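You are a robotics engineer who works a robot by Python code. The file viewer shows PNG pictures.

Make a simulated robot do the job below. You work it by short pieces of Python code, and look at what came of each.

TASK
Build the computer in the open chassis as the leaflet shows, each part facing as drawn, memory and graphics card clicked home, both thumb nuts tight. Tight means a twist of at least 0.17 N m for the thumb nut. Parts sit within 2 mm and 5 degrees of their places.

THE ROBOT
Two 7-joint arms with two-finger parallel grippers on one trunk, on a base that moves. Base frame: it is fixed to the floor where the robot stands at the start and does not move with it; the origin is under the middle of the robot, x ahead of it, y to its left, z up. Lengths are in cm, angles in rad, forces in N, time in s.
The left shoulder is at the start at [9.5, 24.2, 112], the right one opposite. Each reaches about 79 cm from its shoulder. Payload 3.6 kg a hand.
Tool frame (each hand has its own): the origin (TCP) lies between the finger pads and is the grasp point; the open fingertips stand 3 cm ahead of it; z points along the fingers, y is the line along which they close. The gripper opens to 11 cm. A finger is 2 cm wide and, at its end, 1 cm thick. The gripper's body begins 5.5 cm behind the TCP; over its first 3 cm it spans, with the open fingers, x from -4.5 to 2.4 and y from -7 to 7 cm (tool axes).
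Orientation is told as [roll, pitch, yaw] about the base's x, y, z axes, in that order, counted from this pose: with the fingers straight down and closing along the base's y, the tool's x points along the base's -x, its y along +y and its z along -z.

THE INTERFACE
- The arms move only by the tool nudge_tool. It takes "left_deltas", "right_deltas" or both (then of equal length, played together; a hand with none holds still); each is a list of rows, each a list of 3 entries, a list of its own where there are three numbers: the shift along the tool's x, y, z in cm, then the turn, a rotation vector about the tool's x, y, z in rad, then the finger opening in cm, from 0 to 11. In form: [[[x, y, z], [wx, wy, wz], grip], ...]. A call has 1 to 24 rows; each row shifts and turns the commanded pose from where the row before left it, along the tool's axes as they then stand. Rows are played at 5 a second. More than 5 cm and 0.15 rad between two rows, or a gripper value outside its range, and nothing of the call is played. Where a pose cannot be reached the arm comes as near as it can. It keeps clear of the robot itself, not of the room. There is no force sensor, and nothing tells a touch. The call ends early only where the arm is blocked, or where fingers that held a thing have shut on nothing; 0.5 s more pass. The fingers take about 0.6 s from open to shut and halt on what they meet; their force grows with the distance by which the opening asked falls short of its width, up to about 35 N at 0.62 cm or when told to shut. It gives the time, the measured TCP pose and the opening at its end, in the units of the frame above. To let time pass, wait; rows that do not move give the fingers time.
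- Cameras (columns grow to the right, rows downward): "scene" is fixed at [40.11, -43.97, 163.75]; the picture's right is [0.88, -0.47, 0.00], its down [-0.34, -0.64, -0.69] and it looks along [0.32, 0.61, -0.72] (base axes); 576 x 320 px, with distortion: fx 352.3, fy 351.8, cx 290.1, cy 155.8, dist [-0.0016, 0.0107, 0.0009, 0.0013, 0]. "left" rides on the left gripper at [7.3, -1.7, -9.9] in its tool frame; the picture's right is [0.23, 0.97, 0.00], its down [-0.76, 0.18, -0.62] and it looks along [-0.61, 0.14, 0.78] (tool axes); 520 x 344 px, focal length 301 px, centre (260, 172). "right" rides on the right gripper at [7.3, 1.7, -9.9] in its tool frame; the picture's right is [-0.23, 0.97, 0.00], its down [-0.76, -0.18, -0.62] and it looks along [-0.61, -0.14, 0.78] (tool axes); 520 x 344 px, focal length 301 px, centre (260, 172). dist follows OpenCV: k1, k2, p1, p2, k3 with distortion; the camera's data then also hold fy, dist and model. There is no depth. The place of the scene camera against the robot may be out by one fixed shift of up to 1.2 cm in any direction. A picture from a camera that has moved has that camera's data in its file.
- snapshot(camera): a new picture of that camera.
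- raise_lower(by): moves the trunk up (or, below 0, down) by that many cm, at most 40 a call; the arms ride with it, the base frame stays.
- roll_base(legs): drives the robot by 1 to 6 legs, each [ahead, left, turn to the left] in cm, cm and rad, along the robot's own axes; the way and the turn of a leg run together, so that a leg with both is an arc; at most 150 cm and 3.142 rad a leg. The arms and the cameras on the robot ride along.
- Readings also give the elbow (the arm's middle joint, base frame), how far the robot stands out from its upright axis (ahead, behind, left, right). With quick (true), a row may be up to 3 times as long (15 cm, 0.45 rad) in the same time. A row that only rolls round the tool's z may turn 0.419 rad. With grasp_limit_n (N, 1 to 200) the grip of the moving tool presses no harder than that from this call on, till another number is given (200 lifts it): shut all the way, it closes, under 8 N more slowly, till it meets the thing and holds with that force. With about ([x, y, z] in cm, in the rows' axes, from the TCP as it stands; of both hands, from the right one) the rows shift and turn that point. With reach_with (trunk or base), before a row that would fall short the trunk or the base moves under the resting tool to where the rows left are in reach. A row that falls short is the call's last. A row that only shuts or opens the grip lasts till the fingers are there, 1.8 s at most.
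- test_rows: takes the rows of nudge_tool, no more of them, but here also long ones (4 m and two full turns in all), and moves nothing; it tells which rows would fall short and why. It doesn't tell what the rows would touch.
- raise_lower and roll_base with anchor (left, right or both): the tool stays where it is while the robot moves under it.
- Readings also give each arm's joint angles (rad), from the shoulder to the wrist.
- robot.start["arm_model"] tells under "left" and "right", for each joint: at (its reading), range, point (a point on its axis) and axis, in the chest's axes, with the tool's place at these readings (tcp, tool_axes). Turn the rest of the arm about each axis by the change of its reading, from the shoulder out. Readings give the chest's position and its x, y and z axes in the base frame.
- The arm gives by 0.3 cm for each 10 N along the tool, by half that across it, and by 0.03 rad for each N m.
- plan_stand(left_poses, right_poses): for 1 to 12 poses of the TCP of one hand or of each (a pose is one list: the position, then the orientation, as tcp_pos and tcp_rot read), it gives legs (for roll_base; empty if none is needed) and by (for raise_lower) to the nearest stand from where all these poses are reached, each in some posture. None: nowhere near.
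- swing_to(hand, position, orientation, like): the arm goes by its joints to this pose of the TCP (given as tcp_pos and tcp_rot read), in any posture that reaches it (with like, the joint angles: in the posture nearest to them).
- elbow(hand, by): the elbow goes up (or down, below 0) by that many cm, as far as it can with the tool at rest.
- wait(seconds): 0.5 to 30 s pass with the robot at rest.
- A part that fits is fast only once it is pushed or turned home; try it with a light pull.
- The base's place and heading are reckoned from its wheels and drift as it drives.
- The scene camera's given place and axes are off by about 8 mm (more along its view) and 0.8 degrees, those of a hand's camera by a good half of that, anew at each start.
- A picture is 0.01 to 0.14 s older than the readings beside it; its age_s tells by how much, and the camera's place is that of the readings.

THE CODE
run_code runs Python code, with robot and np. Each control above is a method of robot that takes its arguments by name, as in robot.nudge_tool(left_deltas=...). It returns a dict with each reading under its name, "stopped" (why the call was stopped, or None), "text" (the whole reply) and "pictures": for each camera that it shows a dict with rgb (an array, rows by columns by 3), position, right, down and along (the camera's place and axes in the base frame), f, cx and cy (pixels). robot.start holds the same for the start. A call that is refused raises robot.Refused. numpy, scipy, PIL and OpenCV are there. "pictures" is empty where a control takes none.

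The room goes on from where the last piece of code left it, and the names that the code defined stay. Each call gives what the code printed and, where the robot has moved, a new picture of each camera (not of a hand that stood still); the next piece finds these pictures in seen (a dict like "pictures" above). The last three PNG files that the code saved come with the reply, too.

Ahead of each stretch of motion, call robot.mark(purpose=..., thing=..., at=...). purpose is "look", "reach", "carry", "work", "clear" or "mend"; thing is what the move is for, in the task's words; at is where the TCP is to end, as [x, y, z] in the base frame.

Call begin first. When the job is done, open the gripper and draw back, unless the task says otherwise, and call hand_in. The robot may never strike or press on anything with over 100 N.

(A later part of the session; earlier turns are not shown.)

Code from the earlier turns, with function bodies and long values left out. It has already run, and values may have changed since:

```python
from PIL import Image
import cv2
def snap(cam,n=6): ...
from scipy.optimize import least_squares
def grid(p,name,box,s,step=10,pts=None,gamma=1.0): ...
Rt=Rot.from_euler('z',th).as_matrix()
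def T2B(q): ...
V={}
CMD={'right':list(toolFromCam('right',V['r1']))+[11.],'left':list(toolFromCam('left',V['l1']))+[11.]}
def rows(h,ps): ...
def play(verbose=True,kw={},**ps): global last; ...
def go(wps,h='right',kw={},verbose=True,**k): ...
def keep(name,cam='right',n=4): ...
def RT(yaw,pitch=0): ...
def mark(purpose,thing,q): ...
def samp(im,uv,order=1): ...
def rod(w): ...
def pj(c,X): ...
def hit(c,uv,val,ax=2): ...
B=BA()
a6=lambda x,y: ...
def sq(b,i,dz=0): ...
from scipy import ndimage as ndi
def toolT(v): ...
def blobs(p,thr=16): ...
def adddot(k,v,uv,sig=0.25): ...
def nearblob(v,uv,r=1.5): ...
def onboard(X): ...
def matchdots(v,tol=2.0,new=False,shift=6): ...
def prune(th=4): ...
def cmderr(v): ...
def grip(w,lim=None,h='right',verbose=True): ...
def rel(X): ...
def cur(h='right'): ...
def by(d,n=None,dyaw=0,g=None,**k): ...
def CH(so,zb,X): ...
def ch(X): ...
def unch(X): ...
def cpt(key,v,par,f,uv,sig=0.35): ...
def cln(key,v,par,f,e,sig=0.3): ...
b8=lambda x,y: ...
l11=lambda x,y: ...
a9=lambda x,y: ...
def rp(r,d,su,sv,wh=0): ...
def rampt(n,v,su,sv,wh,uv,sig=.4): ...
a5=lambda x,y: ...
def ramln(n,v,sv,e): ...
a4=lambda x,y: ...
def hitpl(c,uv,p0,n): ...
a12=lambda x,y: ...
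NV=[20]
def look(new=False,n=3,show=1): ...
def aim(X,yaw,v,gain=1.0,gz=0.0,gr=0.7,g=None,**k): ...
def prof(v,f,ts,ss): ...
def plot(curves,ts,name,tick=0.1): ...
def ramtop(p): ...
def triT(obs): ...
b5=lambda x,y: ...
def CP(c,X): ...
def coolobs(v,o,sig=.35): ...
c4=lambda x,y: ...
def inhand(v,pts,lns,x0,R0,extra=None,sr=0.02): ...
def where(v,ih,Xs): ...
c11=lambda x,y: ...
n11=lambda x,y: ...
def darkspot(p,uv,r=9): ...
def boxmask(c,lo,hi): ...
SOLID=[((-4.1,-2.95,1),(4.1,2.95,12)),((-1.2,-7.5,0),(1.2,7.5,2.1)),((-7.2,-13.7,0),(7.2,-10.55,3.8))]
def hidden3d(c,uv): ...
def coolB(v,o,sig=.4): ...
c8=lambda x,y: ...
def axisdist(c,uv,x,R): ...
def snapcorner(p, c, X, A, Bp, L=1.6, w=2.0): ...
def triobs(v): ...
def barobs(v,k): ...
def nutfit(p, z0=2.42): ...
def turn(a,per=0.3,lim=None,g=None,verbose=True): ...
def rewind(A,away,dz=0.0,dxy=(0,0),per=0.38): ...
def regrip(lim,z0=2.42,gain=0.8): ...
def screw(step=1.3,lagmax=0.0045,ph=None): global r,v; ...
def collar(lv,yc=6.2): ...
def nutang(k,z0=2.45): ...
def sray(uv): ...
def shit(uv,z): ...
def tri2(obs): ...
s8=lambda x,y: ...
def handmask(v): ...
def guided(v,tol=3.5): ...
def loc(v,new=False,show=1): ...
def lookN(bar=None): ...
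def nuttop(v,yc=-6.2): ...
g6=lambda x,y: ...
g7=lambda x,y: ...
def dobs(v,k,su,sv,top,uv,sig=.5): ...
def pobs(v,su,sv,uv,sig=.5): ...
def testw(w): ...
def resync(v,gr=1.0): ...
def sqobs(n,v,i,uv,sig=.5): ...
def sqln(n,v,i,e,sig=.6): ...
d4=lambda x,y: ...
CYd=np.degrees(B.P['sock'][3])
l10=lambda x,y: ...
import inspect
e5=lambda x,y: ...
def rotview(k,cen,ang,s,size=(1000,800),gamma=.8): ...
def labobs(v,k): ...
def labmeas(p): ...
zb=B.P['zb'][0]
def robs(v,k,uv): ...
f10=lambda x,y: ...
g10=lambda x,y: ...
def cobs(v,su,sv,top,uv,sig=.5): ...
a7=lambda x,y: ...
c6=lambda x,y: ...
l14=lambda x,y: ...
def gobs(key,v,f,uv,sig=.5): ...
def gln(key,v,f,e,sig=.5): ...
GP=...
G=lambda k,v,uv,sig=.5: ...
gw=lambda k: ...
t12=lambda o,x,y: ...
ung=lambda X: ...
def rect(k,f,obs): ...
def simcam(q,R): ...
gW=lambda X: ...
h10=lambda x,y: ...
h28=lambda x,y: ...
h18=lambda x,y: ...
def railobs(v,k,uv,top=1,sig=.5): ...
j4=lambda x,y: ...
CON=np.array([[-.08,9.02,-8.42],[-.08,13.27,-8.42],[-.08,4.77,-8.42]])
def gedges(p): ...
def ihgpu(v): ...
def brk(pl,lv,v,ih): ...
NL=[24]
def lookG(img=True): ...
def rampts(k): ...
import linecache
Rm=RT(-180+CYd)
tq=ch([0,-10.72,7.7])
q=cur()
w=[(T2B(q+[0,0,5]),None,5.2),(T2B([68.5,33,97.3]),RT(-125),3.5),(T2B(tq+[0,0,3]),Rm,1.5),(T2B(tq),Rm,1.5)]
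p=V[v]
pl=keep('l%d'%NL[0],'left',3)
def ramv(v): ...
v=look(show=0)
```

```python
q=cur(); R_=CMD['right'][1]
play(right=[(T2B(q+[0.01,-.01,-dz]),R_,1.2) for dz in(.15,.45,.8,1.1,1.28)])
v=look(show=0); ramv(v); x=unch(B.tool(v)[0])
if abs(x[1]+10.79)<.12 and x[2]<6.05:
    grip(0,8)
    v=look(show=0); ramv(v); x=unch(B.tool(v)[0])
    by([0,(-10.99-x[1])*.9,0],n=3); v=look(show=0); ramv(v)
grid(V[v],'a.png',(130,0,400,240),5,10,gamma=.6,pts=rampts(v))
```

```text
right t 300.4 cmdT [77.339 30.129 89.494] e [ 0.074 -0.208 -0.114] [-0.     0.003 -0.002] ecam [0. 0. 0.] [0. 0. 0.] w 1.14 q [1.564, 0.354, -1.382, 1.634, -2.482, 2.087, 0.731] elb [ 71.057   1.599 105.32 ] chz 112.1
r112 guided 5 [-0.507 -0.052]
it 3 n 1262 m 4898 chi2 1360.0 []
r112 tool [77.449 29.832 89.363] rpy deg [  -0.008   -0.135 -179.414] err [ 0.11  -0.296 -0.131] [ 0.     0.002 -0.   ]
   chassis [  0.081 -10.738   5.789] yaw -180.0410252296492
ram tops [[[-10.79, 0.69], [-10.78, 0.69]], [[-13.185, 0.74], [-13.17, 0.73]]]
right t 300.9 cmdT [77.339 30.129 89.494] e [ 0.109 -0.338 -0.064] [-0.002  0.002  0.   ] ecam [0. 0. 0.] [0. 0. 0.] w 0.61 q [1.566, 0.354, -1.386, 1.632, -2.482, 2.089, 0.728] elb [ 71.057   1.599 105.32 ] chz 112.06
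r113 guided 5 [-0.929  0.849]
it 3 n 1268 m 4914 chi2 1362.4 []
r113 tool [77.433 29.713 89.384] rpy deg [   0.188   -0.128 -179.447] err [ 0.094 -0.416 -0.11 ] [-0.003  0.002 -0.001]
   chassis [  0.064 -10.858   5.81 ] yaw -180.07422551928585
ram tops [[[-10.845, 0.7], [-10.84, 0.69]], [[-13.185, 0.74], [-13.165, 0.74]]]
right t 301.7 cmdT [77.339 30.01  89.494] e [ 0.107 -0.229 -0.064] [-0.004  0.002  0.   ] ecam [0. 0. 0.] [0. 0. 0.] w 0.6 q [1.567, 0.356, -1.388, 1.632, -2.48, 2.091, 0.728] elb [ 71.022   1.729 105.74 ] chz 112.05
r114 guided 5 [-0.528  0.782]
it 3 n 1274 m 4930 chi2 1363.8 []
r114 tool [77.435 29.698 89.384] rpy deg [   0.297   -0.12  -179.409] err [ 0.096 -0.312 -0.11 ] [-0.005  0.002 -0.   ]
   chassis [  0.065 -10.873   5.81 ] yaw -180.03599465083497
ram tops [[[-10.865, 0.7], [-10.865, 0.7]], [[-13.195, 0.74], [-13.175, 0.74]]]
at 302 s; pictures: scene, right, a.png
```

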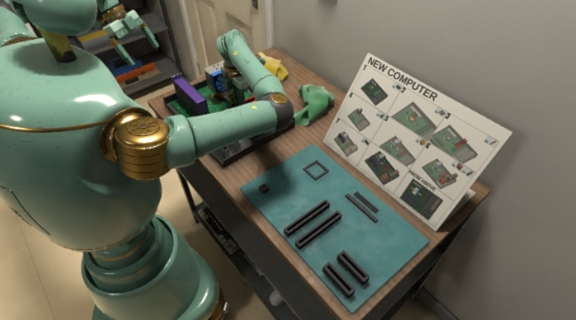

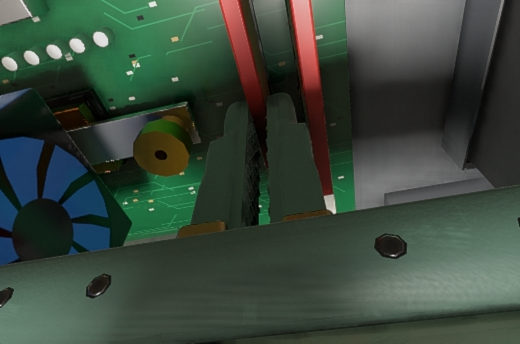

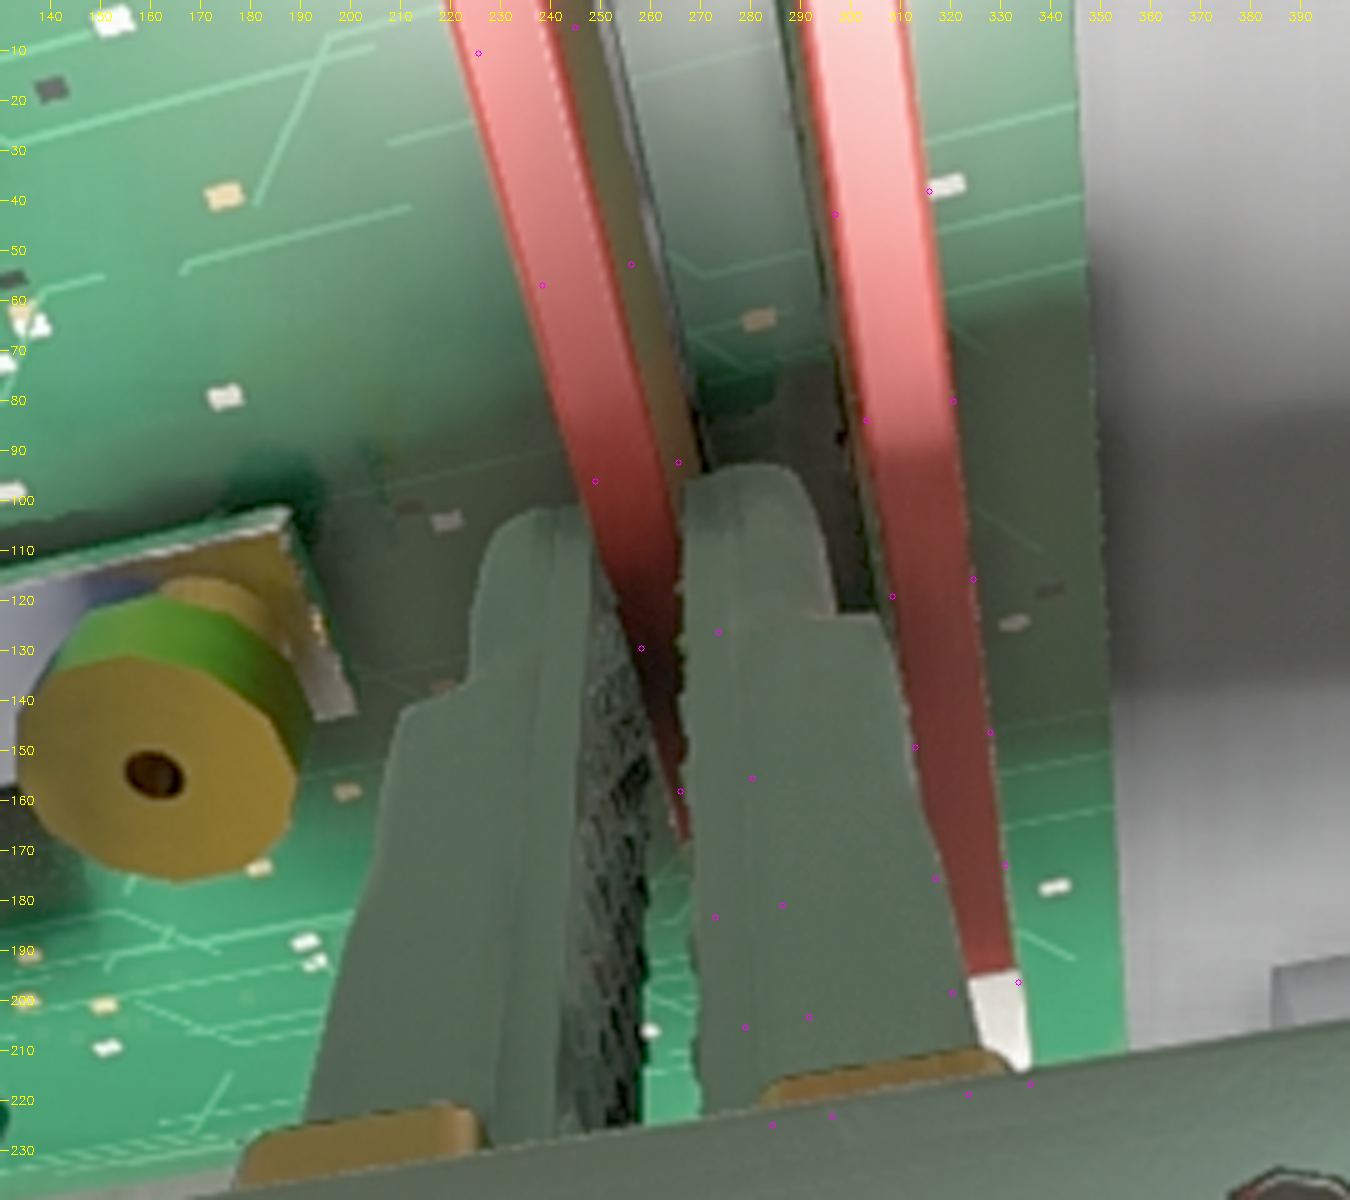

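```python
q=cur(); z0=unch(B.tool(v)[0])[2]
play(right=[(T2B(q+d),R_,0) for d in([-.02,-.06,0],[-.04,-.11,0],[-.04,-.11,.1],[-.04,-.11,.2],[-.04,-.11,.3])],kw={'grasp_limit_n':200})
v=look(show=0); ramv(v); print('rise',unch(B.tool(v)[0])[2]-z0)
grid(V[v],'a.png',(130,0,400,240),5,10,gamma=.6,pts=rampts(v))
```

```text
right t 303.0 cmdT [77.299 29.9   89.794] e [ 0.205 -0.284 -0.294] [-0.     0.002  0.   ] ecam [0. 0. 0.] [0. 0. 0.] w 0.59 q [1.566, 0.363, -1.384, 1.644, -2.48, 2.089, 0.733] elb [ 70.927   1.513 105.52 ] chz 112.03
r115 guided 5 [-0.781 -0.201]
it 3 n 1280 m 4946 chi2 1367.0 []
r115 tool [77.449 29.602 89.419] rpy deg [   0.092   -0.132 -179.399] err [ 0.15  -0.298 -0.375] [-0.002  0.002 -0.   ]
   chassis [  0.078 -10.97    5.845] yaw -180.02739685122827
ram tops [[[-10.955, 0.72], [-10.95, 0.71]], [[-13.19, 0.75], [-13.18, 0.73]]]
rise 0.03508537071596152
at 303 s; pictures: scene, a.png
```

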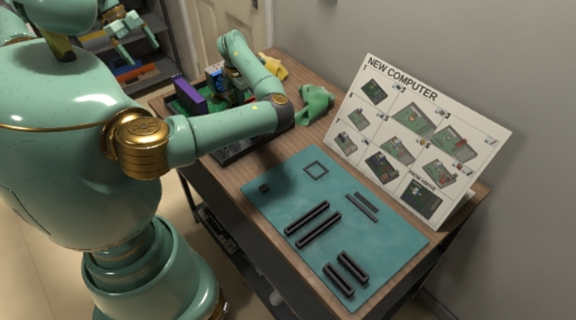

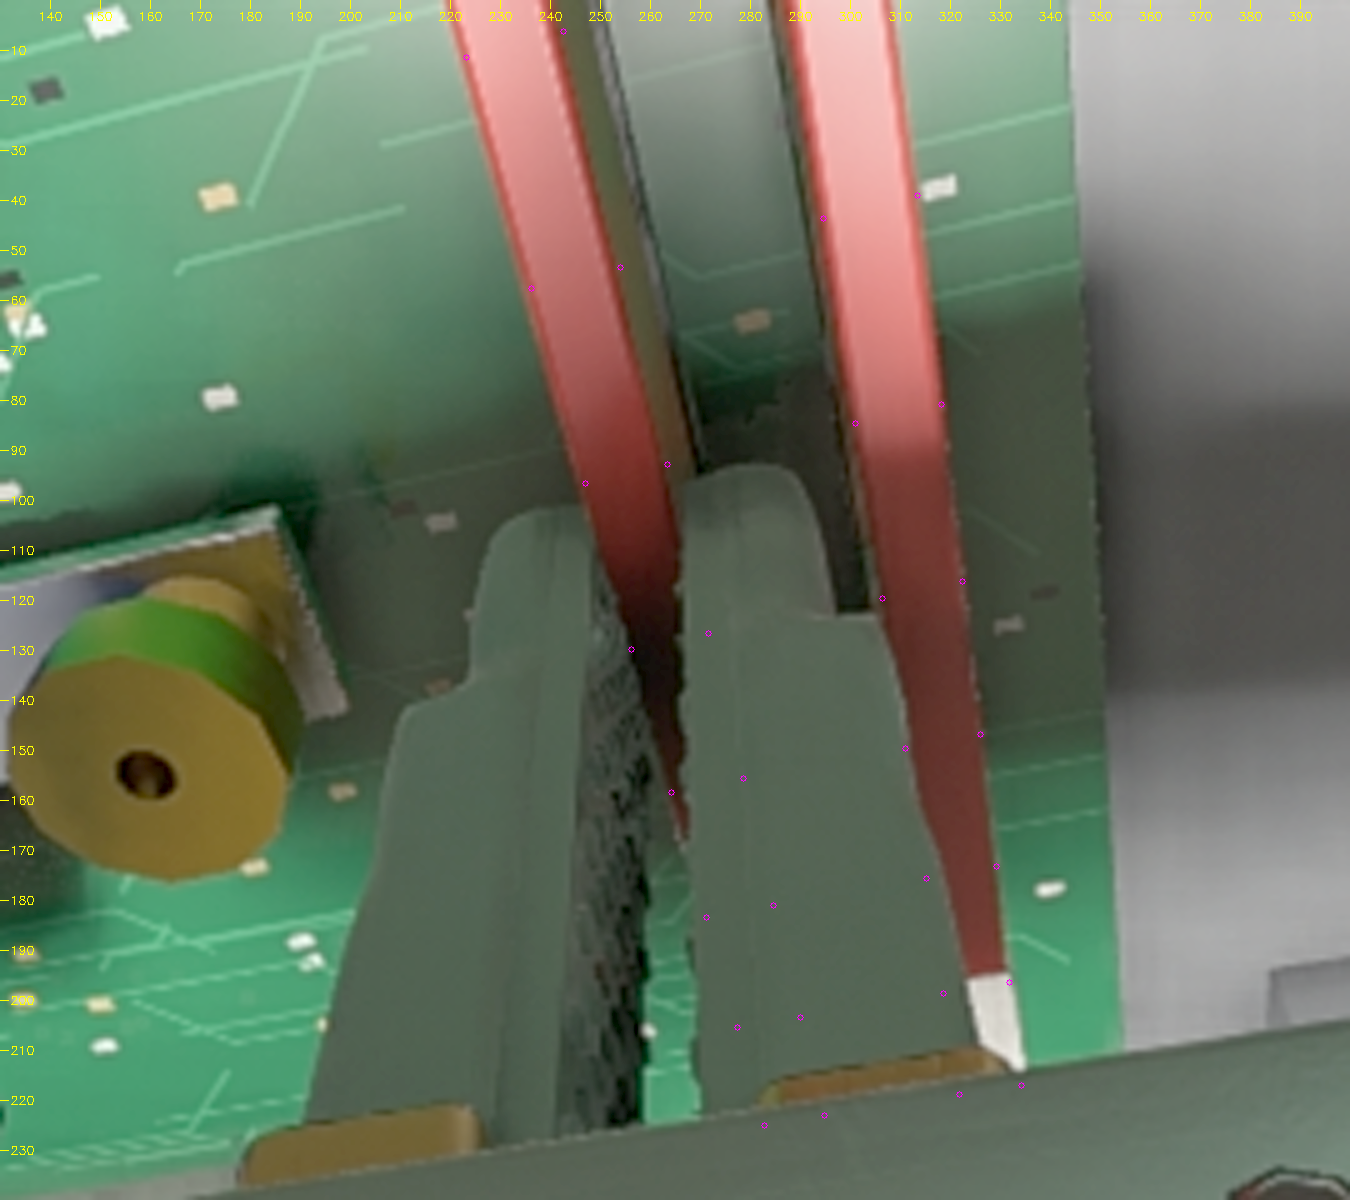

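```python
by([-.02,-.02,.19],n=3)
v=look(show=0); ramv(v); print('rise',unch(B.tool(v)[0])[2]-z0)
grid(V[v],'a.png',(130,0,400,240),5,10,gamma=.6,pts=rampts(v))
```

```text
right t 304.1 cmdT [77.279 29.88  89.984] e [ 0.223 -0.273 -0.444] [-0.     0.001  0.   ] ecam [0. 0. 0.] [0. 0. 0.] w 0.59 q [1.567, 0.361, -1.384, 1.646, -2.48, 2.089, 0.735] elb [ 70.927   1.513 105.52 ] chz 112.03
r116 guided 5 [-0.843 -0.05 ]
it 3 n 1286 m 4962 chi2 1370.8 []
r116 tool [77.447 29.596 89.446] rpy deg [   0.121   -0.073 -179.391] err [ 0.168 -0.283 -0.537] [-0.002  0.001 -0.   ]
   chassis [  0.075 -10.975   5.872] yaw -180.02069777245813
ram tops [[[-10.965, 0.72], [-10.955, 0.72]], [[-13.195, 0.74], [-13.185, 0.74]]]
rise 0.06227843288813517
at 304 s; pictures: scene, a.png
```

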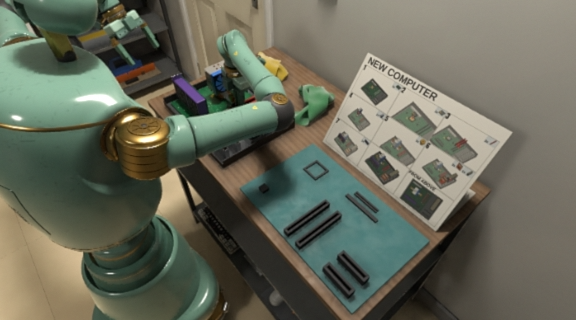

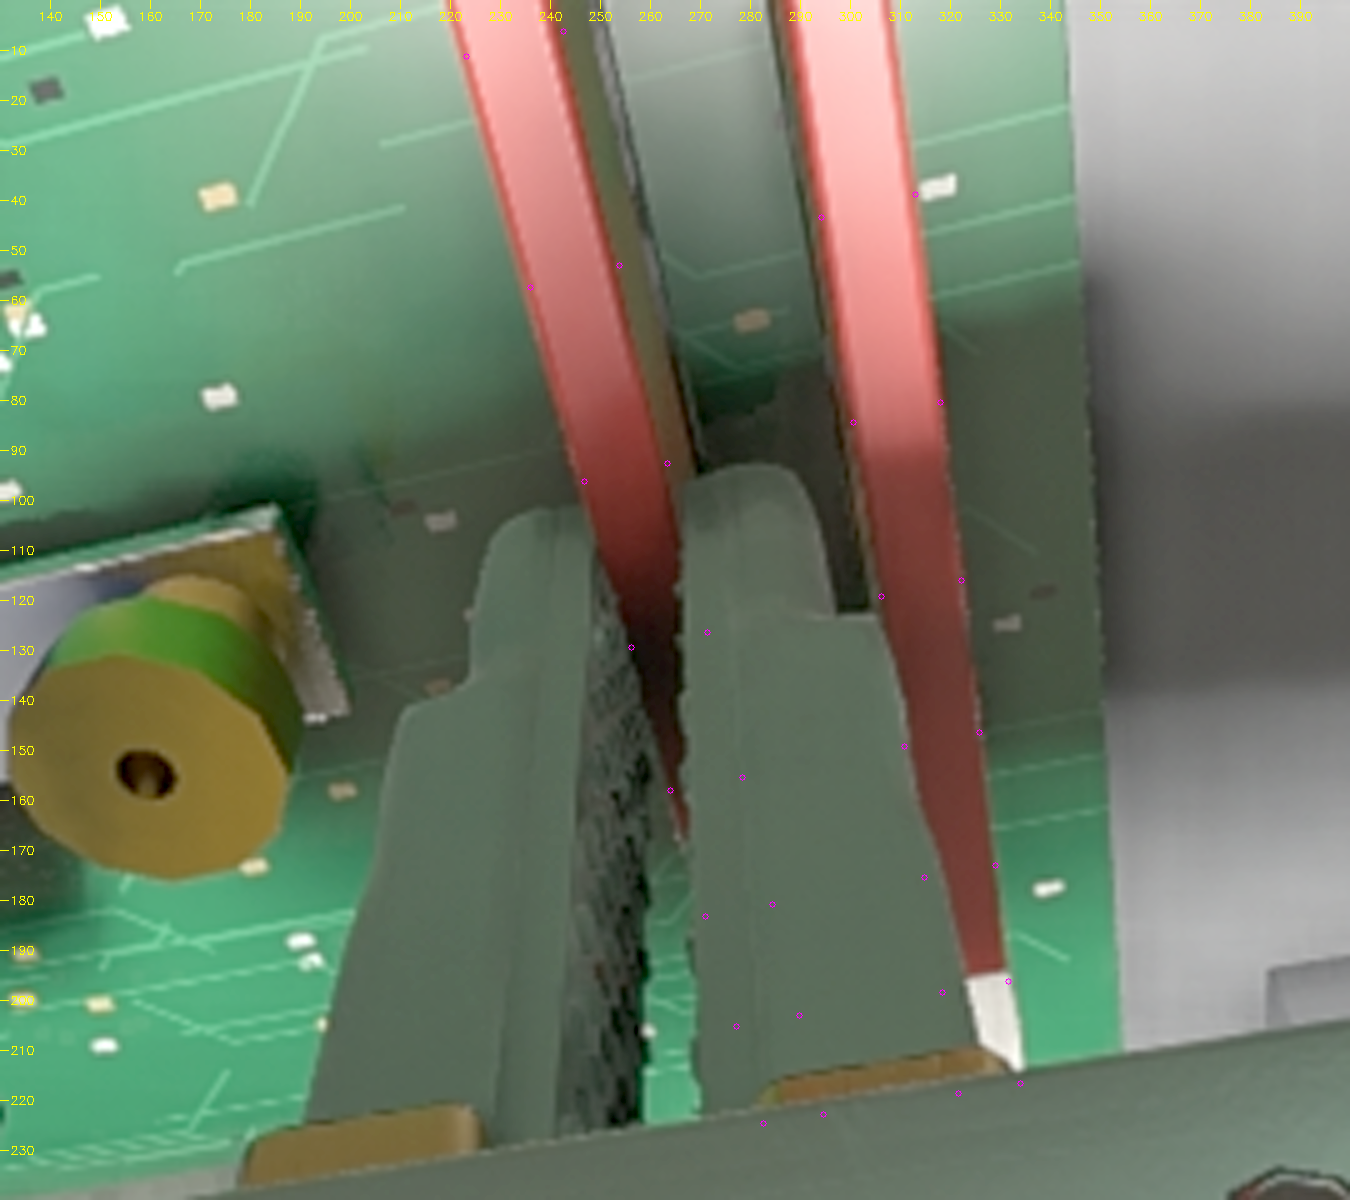

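```python
by([.05,0,88.15-cur()[2]],n=7)
v=look(show=0); ramv(v); print('rise',unch(B.tool(v)[0])[2]-z0)
grid(V[v],'a.png',(130,0,400,240),5,10,gamma=.6,pts=rampts(v))
```

```text
right t 305.6 cmdT [77.329 29.88  88.15 ] e [ 0.162 -0.23   1.31 ] [-0.002 -0.004 -0.001] ecam [0. 0. 0.] [0. 0. 0.] w 0.59 q [1.564, 0.358, -1.388, 1.632, -2.482, 2.08, 0.731] elb [ 71.218   1.638 105.75 ] chz 112.21
r117 guided 6 [-0.271 -0.034]
it 3 n 1292 m 4980 chi2 1371.2 []
r117 tool [77.417 29.646 89.36 ] rpy deg [   0.125    0.178 -179.44 ] err [ 0.088 -0.233  1.21 ] [-0.002 -0.003 -0.001]
   chassis [  0.046 -10.925   5.786] yaw -180.06912468712466
ram tops [[[-10.92, 0.71], [-10.915, 0.7]], [[-13.185, 0.74], [-13.17, 0.73]]]
rise -0.023808976141140192
at 306 s; pictures: scene, a.png
```

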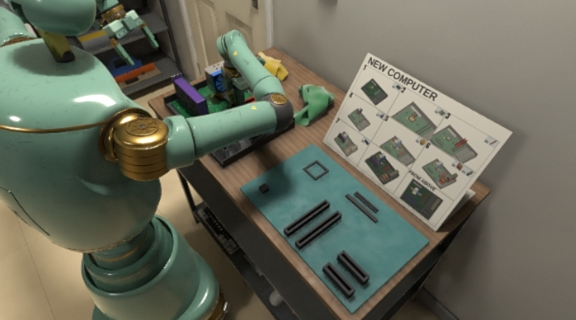

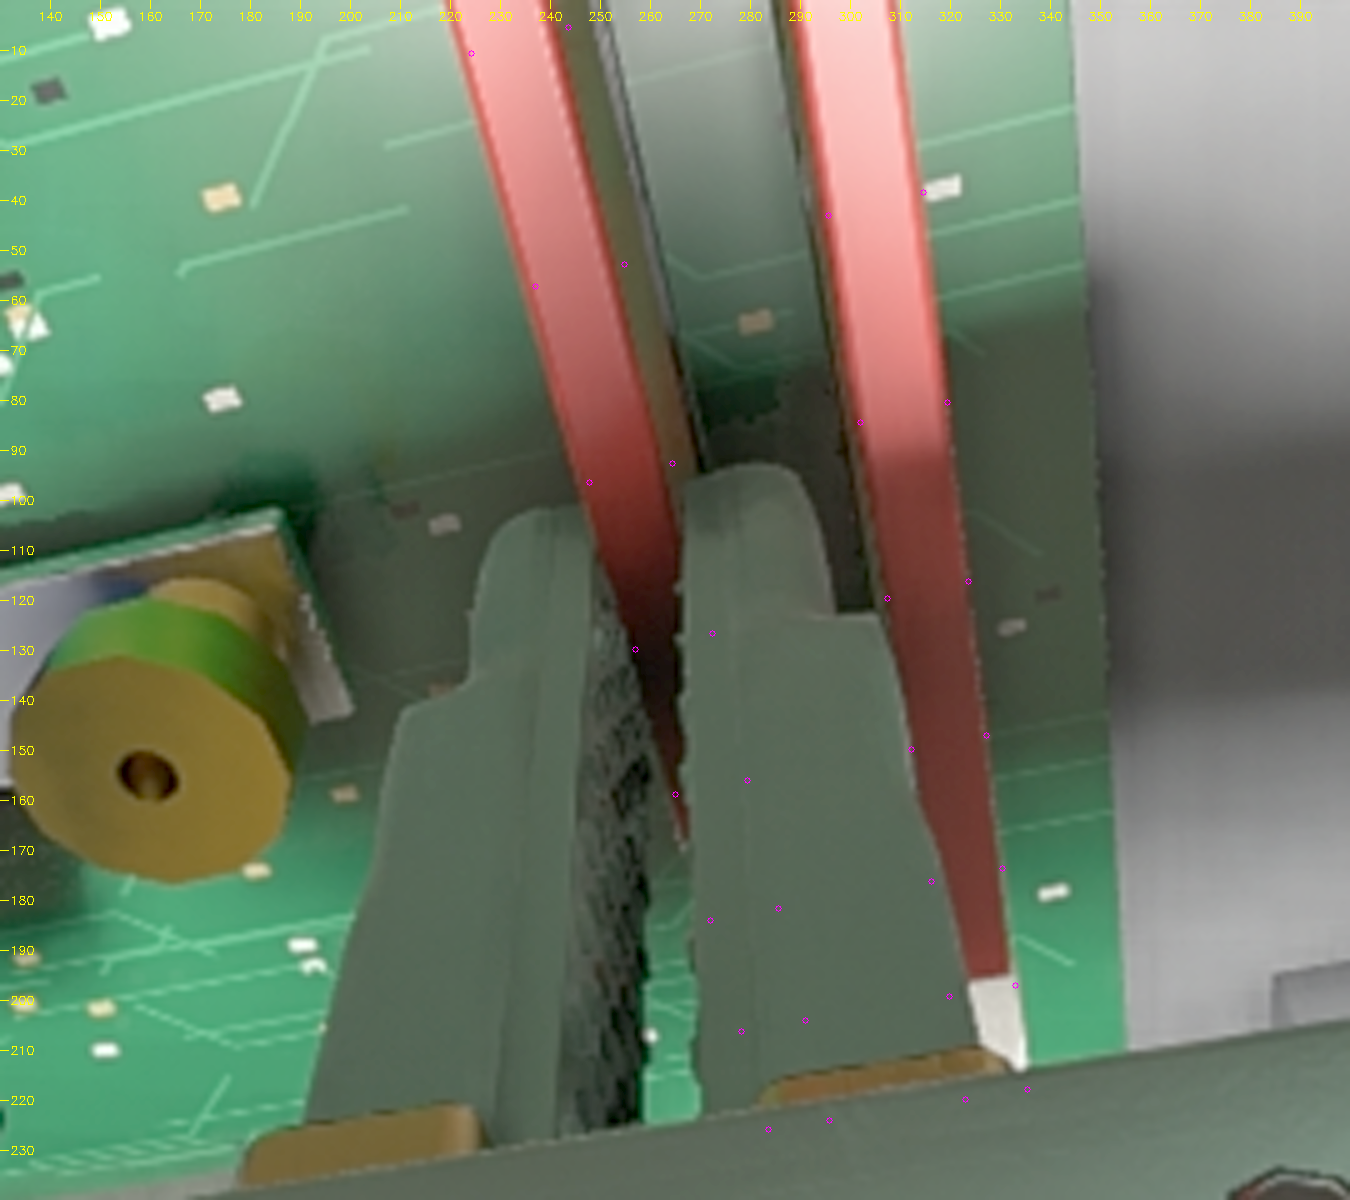

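```python
def relpose(a,b,cool=True,show=None):
    ca=B.cam(a); pa,pb_=V[a]['flt'],V[b]['flt']; M=handmask(a)
    ga,gb=[np.float32(q.mean(2)) for q in(pa,pb_)]
    hp=lambda g_:np.clip(128+4*(ndi.gaussian_filter(g_,.7)-ndi.gaussian_filter(g_,4)),0,255).astype(np.uint8)
    A_,B_=hp(ga),hp(gb)
    pts=cv2.goodFeaturesToTrack(A_,400,0.02,5,mask=np.uint8(~ndi.binary_dilation(M,iterations=5)))[:,0]
    q,st,_=cv2.calcOpticalFlowPyrLK(A_,B_,pts,None,winSize=(11,11),maxLevel=1,criteria=(3,50,1e-3))
    X=[];U=[];U0=[]
    for u0,u1,s_ in zip(pts+.5,q+.5,st[:,0]):
        if not s_ or u0[1]<7 or u0[0]<7 or u0[0]>512: continue
        Y=hit(ca,u0,zb); y=unch(Y)
        hid=any(hidden3d(ca,u0+d) for d in([0,0],[6,0],[-6,0],[0,6],[0,-6])) if cool else any(-13.9<unch(hit(ca,u0+d,zb+z))[1]<-10.3 for z in(0,1,2,3,3.8) for d in([6,0],[-6,0]))
        if onboard(Y) and not hid and (cool or (abs(y[0])>3.5 or y[1]<-8)): X.append(Y);U.append(u1);U0.append(u0)
        elif cool:
            Y=hit(ca,u0,zb+4.9); y=unch(Y)
            if np.hypot(y[0],y[1]+6.2)<.6: X.append(Y);U.append(u1);U0.append(u0); continue
            Y=hitpl(ca,u0,ch([0,-2.85,0]),np.array([0,1.,0])); y=unch(Y)
            if np.hypot(y[0],y[2]-8.2)<3.3 and u0[0]<130: X.append(Y);U.append(u1);U0.append(u0)
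    X=np.array(X);U=np.array(U); x,R=B.tool(a); o0=x+R@[0,0,2.5]
    f=lambda d:(pj((o0+d[:3]+rod(d[3:])@(ca[0]-o0),rod(d[3:])@ca[1],ca[2]),X)-U).ravel()
    o=least_squares(f,np.zeros(6),loss='soft_l1',f_scale=.1); s=1.48*np.median(abs(o.fun)); C=np.sqrt(np.diag(np.linalg.inv(o.jac.T@o.jac)))*s
    print(a,b,'n',len(X),'pad shift',o.x[:3].round(3),'+-',C[:3].round(3),'rot',o.x[3:].round(4),'res',round(s,2))
    if show: grid(V[a],show,(0,0,520,260),2,0,pts=U0)
relpose('r117','r116',show='a.png'); relpose('r117','r115'); relpose('r117','r114'); relpose('r117','r113'); relpose('r115','r116')
relpose('r25','r26',False); relpose('r33','r34',False); relpose('r24','r25',False)
```

```text
r117 r116 n 61 pad shift [ 0.006 -0.037  0.056] +- [0.001 0.001 0.001] rot [0.    0.004 0.   ] res 0.06
r117 r115 n 61 pad shift [ 0.005 -0.032  0.037] +- [0.001 0.001 0.002] rot [ 0.001  0.004 -0.   ] res 0.07
r117 r114 n 61 pad shift [0.009 0.046 0.031] +- [0.002 0.002 0.002] rot [-0.003  0.006 -0.   ] res 0.08
r117 r113 n 61 pad shift [0.01  0.059 0.033] +- [0.002 0.002 0.002] rot [-0.001  0.005 -0.   ] res 0.09
r115 r116 n 67 pad shift [ 0.001 -0.004  0.022] +- [0.001 0.001 0.001] rot [-0.001 -0.     0.001] res 0.05
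r25 r26 n 111 pad shift [ 0.006 -0.016  0.02 ] +- [0.001 0.001 0.004] rot [-0.001  0.001  0.001] res 0.07
r33 r34 n 93 pad shift [ 0.007 -0.02   0.016] +- [0.001 0.001 0.003] rot [0.003 0.004 0.001] res 0.06
r24 r25 n 111 pad shift [ 0.001 -0.001  0.002] +- [0.001 0.001 0.003] rot [ 0. -0.  0.] res 0.05
at 306 s; pictures: a.png
```

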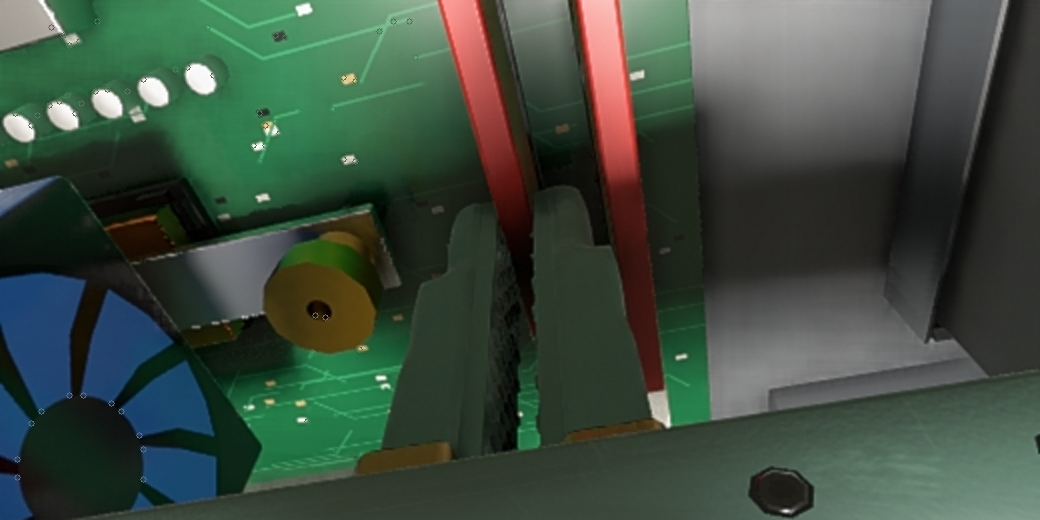

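```python
q=cur()
play(right=[(T2B([q[0],q[1]-.02,z]),R_,0) for z in (88.4,88.85,89.25,89.55,89.75,89.87,89.93)])
v=look(show=0); ramv(v); relpose('r117',v); relpose('r116',v)
```

```text
right t 307.1 cmdT [77.329 29.86  89.93 ] e [ 0.177 -0.285 -0.44 ] [-0.     0.001  0.002] ecam [0. 0. 0.] [0. 0. 0.] w 0.59 q [1.567, 0.367, -1.386, 1.648, -2.475, 2.082, 0.737] elb [ 71.115   1.281 105.76 ] chz 112.13
r118 guided 6 [-0.355 -0.057]
it 3 n 1298 m 4998 chi2 1372.5 []
r118 tool [77.439 29.57  89.397] rpy deg [  -0.026   -0.043 -179.343] err [ 0.11  -0.29  -0.533] [0.    0.001 0.001]
   chassis [  0.067 -11.002   5.822] yaw -179.97302061091875
ram tops [[[-10.985, 0.72], [-10.98, 0.71]], [[-13.195, 0.74], [-13.175, 0.74]]]
r117 r118 n 61 pad shift [ 0.003 -0.06   0.02 ] +- [0.001 0.001 0.001] rot [0.002 0.004 0.001] res 0.06
r116 r118 n 60 pad shift [-0.002 -0.025 -0.037] +- [0.001 0.001 0.001] rot [ 0.002 -0.     0.001] res 0.06
at 307 s; pictures: scene
```

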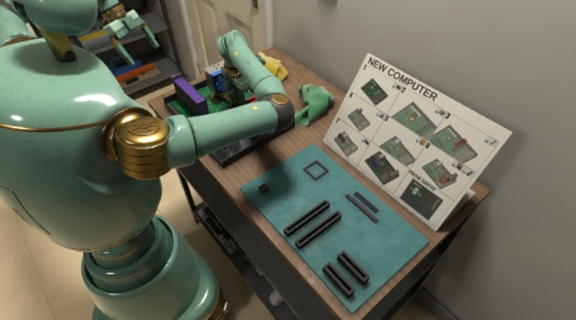

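```python
q=cur()
mark('clear','memory stick 1',q+[0,0,6])
play(right=[(T2B(q+[0,0,dz]),R_,0) for dz in (0.0,0.02,0.05,0.08)],kw={'grasp_limit_n':1.5})
v=look(show=0); ramv(v); relpose('r118',v)
```

```text
right t 308.2 cmdT [77.329 29.86  90.01 ] e [ 0.087 -0.277 -0.18 ] [0.003 0.001 0.   ] ecam [0. 0. 0.] [0. 0. 0.] w 0.68 q [1.574, 0.367, -1.382, 1.646, -2.468, 2.087, 0.733] elb [ 70.996   1.652 105.98 ] chz 112.11
r119 guided 6 [-0.807 -0.452]
it 3 n 1304 m 5016 chi2 1374.2 []
r119 tool [77.432 29.551 89.853] rpy deg [  -0.205   -0.091 -179.362] err [ 0.103 -0.309 -0.157] [0.004 0.002 0.   ]
   chassis [  0.059 -11.022   6.278] yaw -179.99365268926454
ram tops [[[-11.0, 0.73], [-10.99, 0.71]], [[-13.2, 0.75], [-13.17, 0.75]]]
r118 r119 n 63 pad shift [-0.017 -0.01   0.426] +- [0.013 0.009 0.023] rot [ 0.006 -0.    -0.001] res 0.22
at 308 s; pictures: scene, right
```

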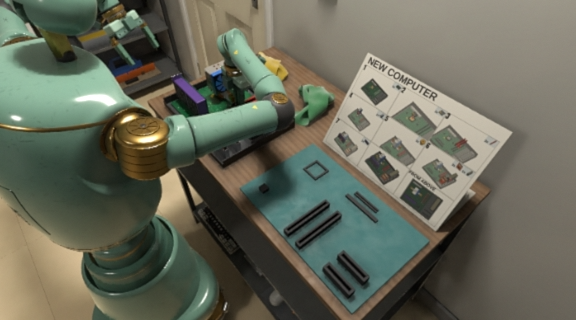

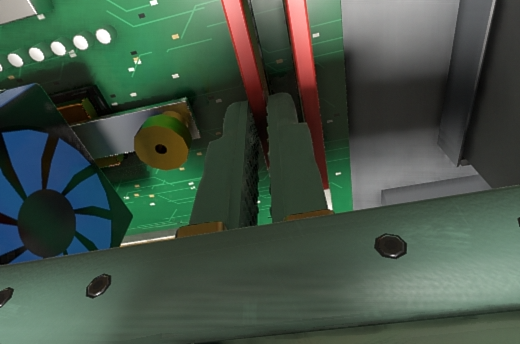

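```python
q=cur(); fin=np.array([77.0,22,108.])
mark('clear','computer',fin)
ps_=[(T2B(q+[0,0,dz]),R_,g_) for dz,g_ in ((.15,0),(.38,0),(.8,0),(1.5,1.5),(2.6,2.5),(4.2,4),(6.2,5.5))]
p0=q+[0,0,6.2]; p1=q+[0,0,12.5]
for t,g_ in zip((.19,.39,.58,.75,.88,.96,1.0),(7,8,9,9,9,9,9)): ps_.append((T2B((1-t)**2*p0+2*t*(1-t)*p1+t*t*fin),R_,g_))
l0=np.array(CMD['left'][0]); dl=Rt@np.array([-3.,6,4])
ls=[(l0+dl*t,CMD['left'][1],11) for t in (0,0,0,0,0,.04,.13,.28,.46,.64,.8,.91,.97,1)]
print(robot.test_rows(right_deltas=rows('right',ps_),left_deltas=rows('left',ls))['text'])
r=play(right=ps_,left=ls)
v='r%d'%NV[0]; NV[0]+=1; p=keep(v,n=5); lv='l%d'%NL[0]; NL[0]+=1; pl=keep(lv,'left',5)
SOLID.append(((-13.6,-7.7,0),(-9.8,8.8,9.6)))
loc(v,show=0); loc(lv,show=0)
grid(p,'a.png',(0,0,520,260),3,20,gamma=.7); grid(pl,'b.png',(130,40,360,230),5,10,gamma=.7)
s=snap('scene',4); grid(s,'c.png',(0,0,576,320),2,0)
```

```text
every row is in reach
right t 311.3 cmdT [ 77.  22. 108.] e [ 0.202 -0.139 -0.18 ] [ 0.    -0.004  0.002] ecam [0. 0. 0.] [0. 0. 0.] w 8.99 q [1.972, 0.562, -1.332, 1.726, -2.264, 2.396, 0.501] elb [ 69.804  -4.708 117.42 ] chz 112.16
left t 311.3 cmdT [ 57.  67. 104.] e [ 0.017  0.137 -0.13 ] [ 0.004 -0.001 -0.001] ecam [0. 0. 0.] [0. 0. 0.] w 11.0 q [1.689, 1.6, -1.161, 2.138, 2.625, -1.775, -0.185] elb [ 26.12   81.845 112.48 ] chz 112.16
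r120 guided 20 [-0.552 -0.571]
it 3 n 1310 m 5062 chi2 1383.2 []
r120 tool [ 77.12   21.824 107.827] rpy deg [   0.02     0.152 -179.299] err [ 0.12  -0.176 -0.173] [-0.    -0.003  0.002]
l30 blobs 6 matched 6 shift [0.217 0.229]
it 2 n 1316 m 5080 chi2 1391.3 []
l30 tool [ 57.039  67.089 103.87 ] rpy deg [  0.126 -27.843 -64.138] err [ 0.039  0.089 -0.13 ] [ 0.003 -0.001 -0.001]
at 311 s; pictures: scene, right, left, a.png, b.png, c.png
```

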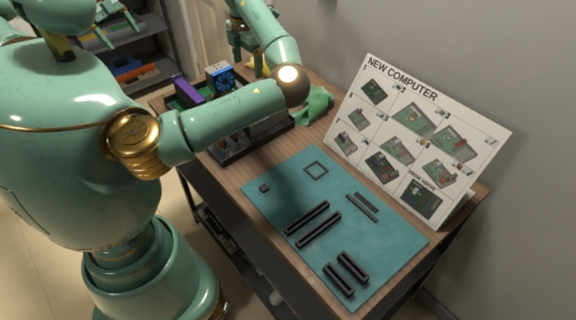

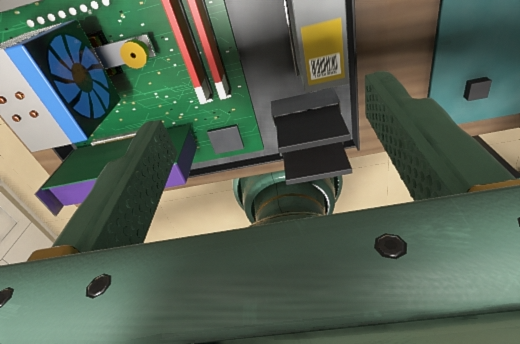

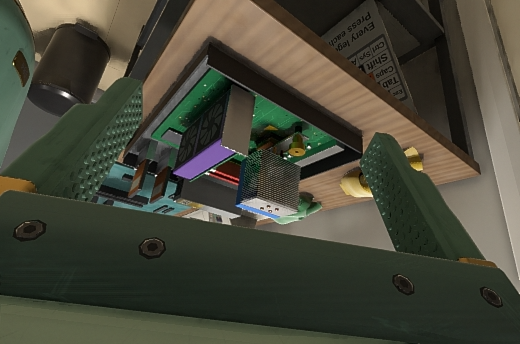

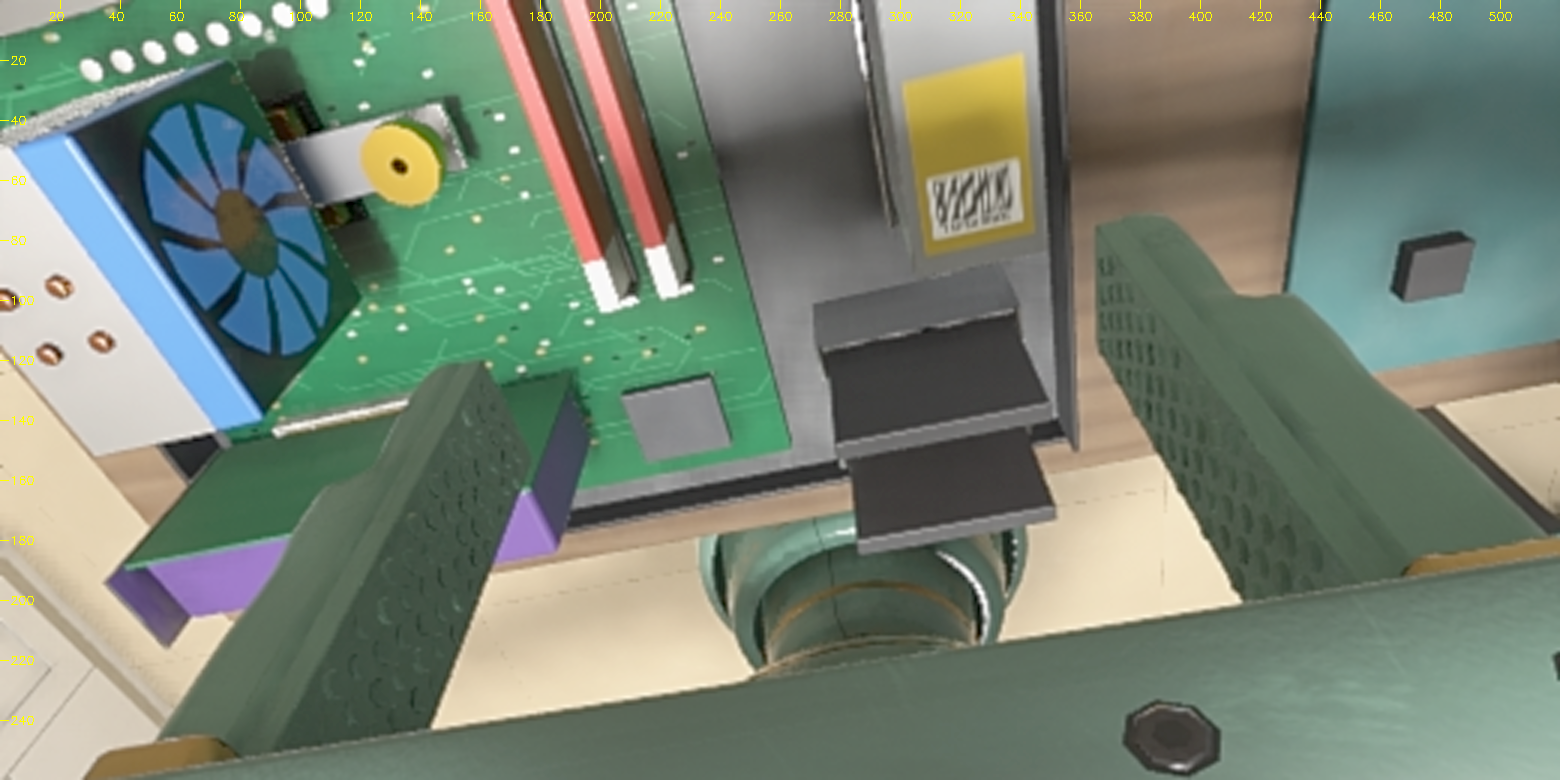

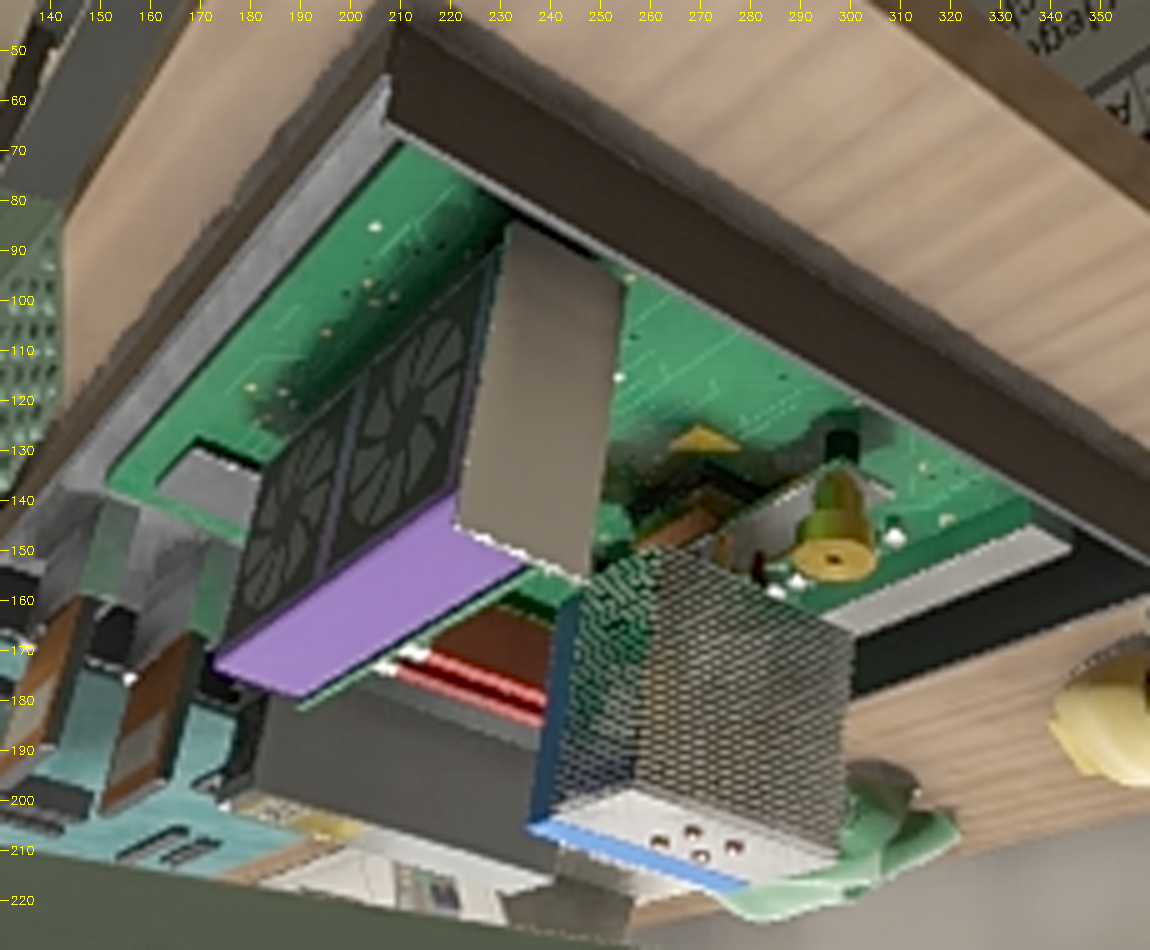

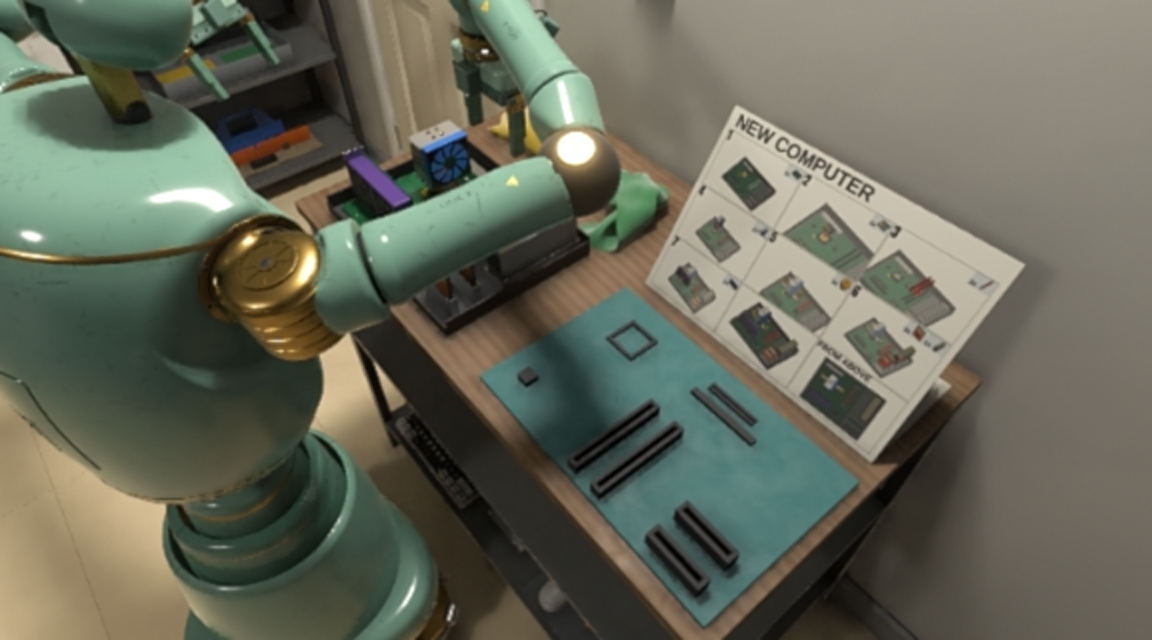

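```python
c=B.cam(v); pc=B.P['pci']; dd=B.P['gd']; m=B.P['dbay']; pb=B.P['pbay']; lb=B.P['lab']
g0=np.array([pc[0],pc[1],.15])-CON[0]
X=[g0+GP[k](dd) for k in('pb','bt+','bto','bti')]+[g0+[0,16.05,0]]
X+=[[m[k]+su*.335,m[2]+sv*3.475,m[6]+9.97] for k in(0,1) for su in(-1,1) for sv in(-1,1)]
X+=[[pb[0]-7.47,pb[1]+sv*2.01,7.17] for sv in(-1,1)]+[[pb[0]-lb[2],pb[1]+lb[k],7.17] for k in(0,1)]
pts=[pj(c,ch(x_)) for x_ in X]+rampts(v)
grid(p,'a.png',(150,0,370,195),6,10,gamma=.7,pts=pts); grid(p,'b.png',(20,110,210,225),7,10,gamma=.7,pts=pts)
for vv in(-11,-13.2):
    for u_ in (2,0,-2,-4):
        t=np.arange(-.9,.9,.01); I=samp(p['flt'],np.array([[pj(c,ch([u_+du,vv+a,3.72])) for a in t] for du in(-.2,0,.2)])).mean(0); s_=I[:,0]-I[:,1]; mm=s_>(s_.max()+np.percentile(s_,25))/2; print(vv,u_,round(vv+t[mm].mean(),2),end=' | ')
print(); print({k:B.P[k].round(1) for k in('cpu0','cpu1','cpu2','cpu3','blk','cpuB','cpuC')})
s0=robot.start['pictures']['scene']['rgb']
Image.fromarray(cv2.resize(np.hstack([np.array(s0)[135:225,230:350],np.array(s['rgb'])[135:225,230:350]]),None,fx=6,fy=6,interpolation=cv2.INTER_CUBIC)).save('c.png')
```

```text
-11 2 -10.98 | -11 0 -10.98 | -11 -2 -10.98 | -11 -4 -10.98 | -13.2 2 -13.2 | -13.2 0 -13.18 | -13.2 -2 -13.2 | -13.2 -4 -13.2 | 
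{'cpu0': array([62.9, -8.9, 83.2]), 'cpu1': array([66.3, -8.6, 83.2]), 'cpu2': array([ 66.7, -12. ,  83.2]), 'cpu3': array([ 63.3, -12.3,  83.2]), 'blk': array([64.1, -1.2, 83.9, -0. ,  2.2,  2.2]), 'cpuB': array([66.9, -5. , 83.2,  0.1,  3.4,  3.4]), 'cpuC': array([68.1, -1.9, 83.2,  0.2,  3.4,  3.4])}
at 311 s; pictures: a.png, b.png, c.png
```

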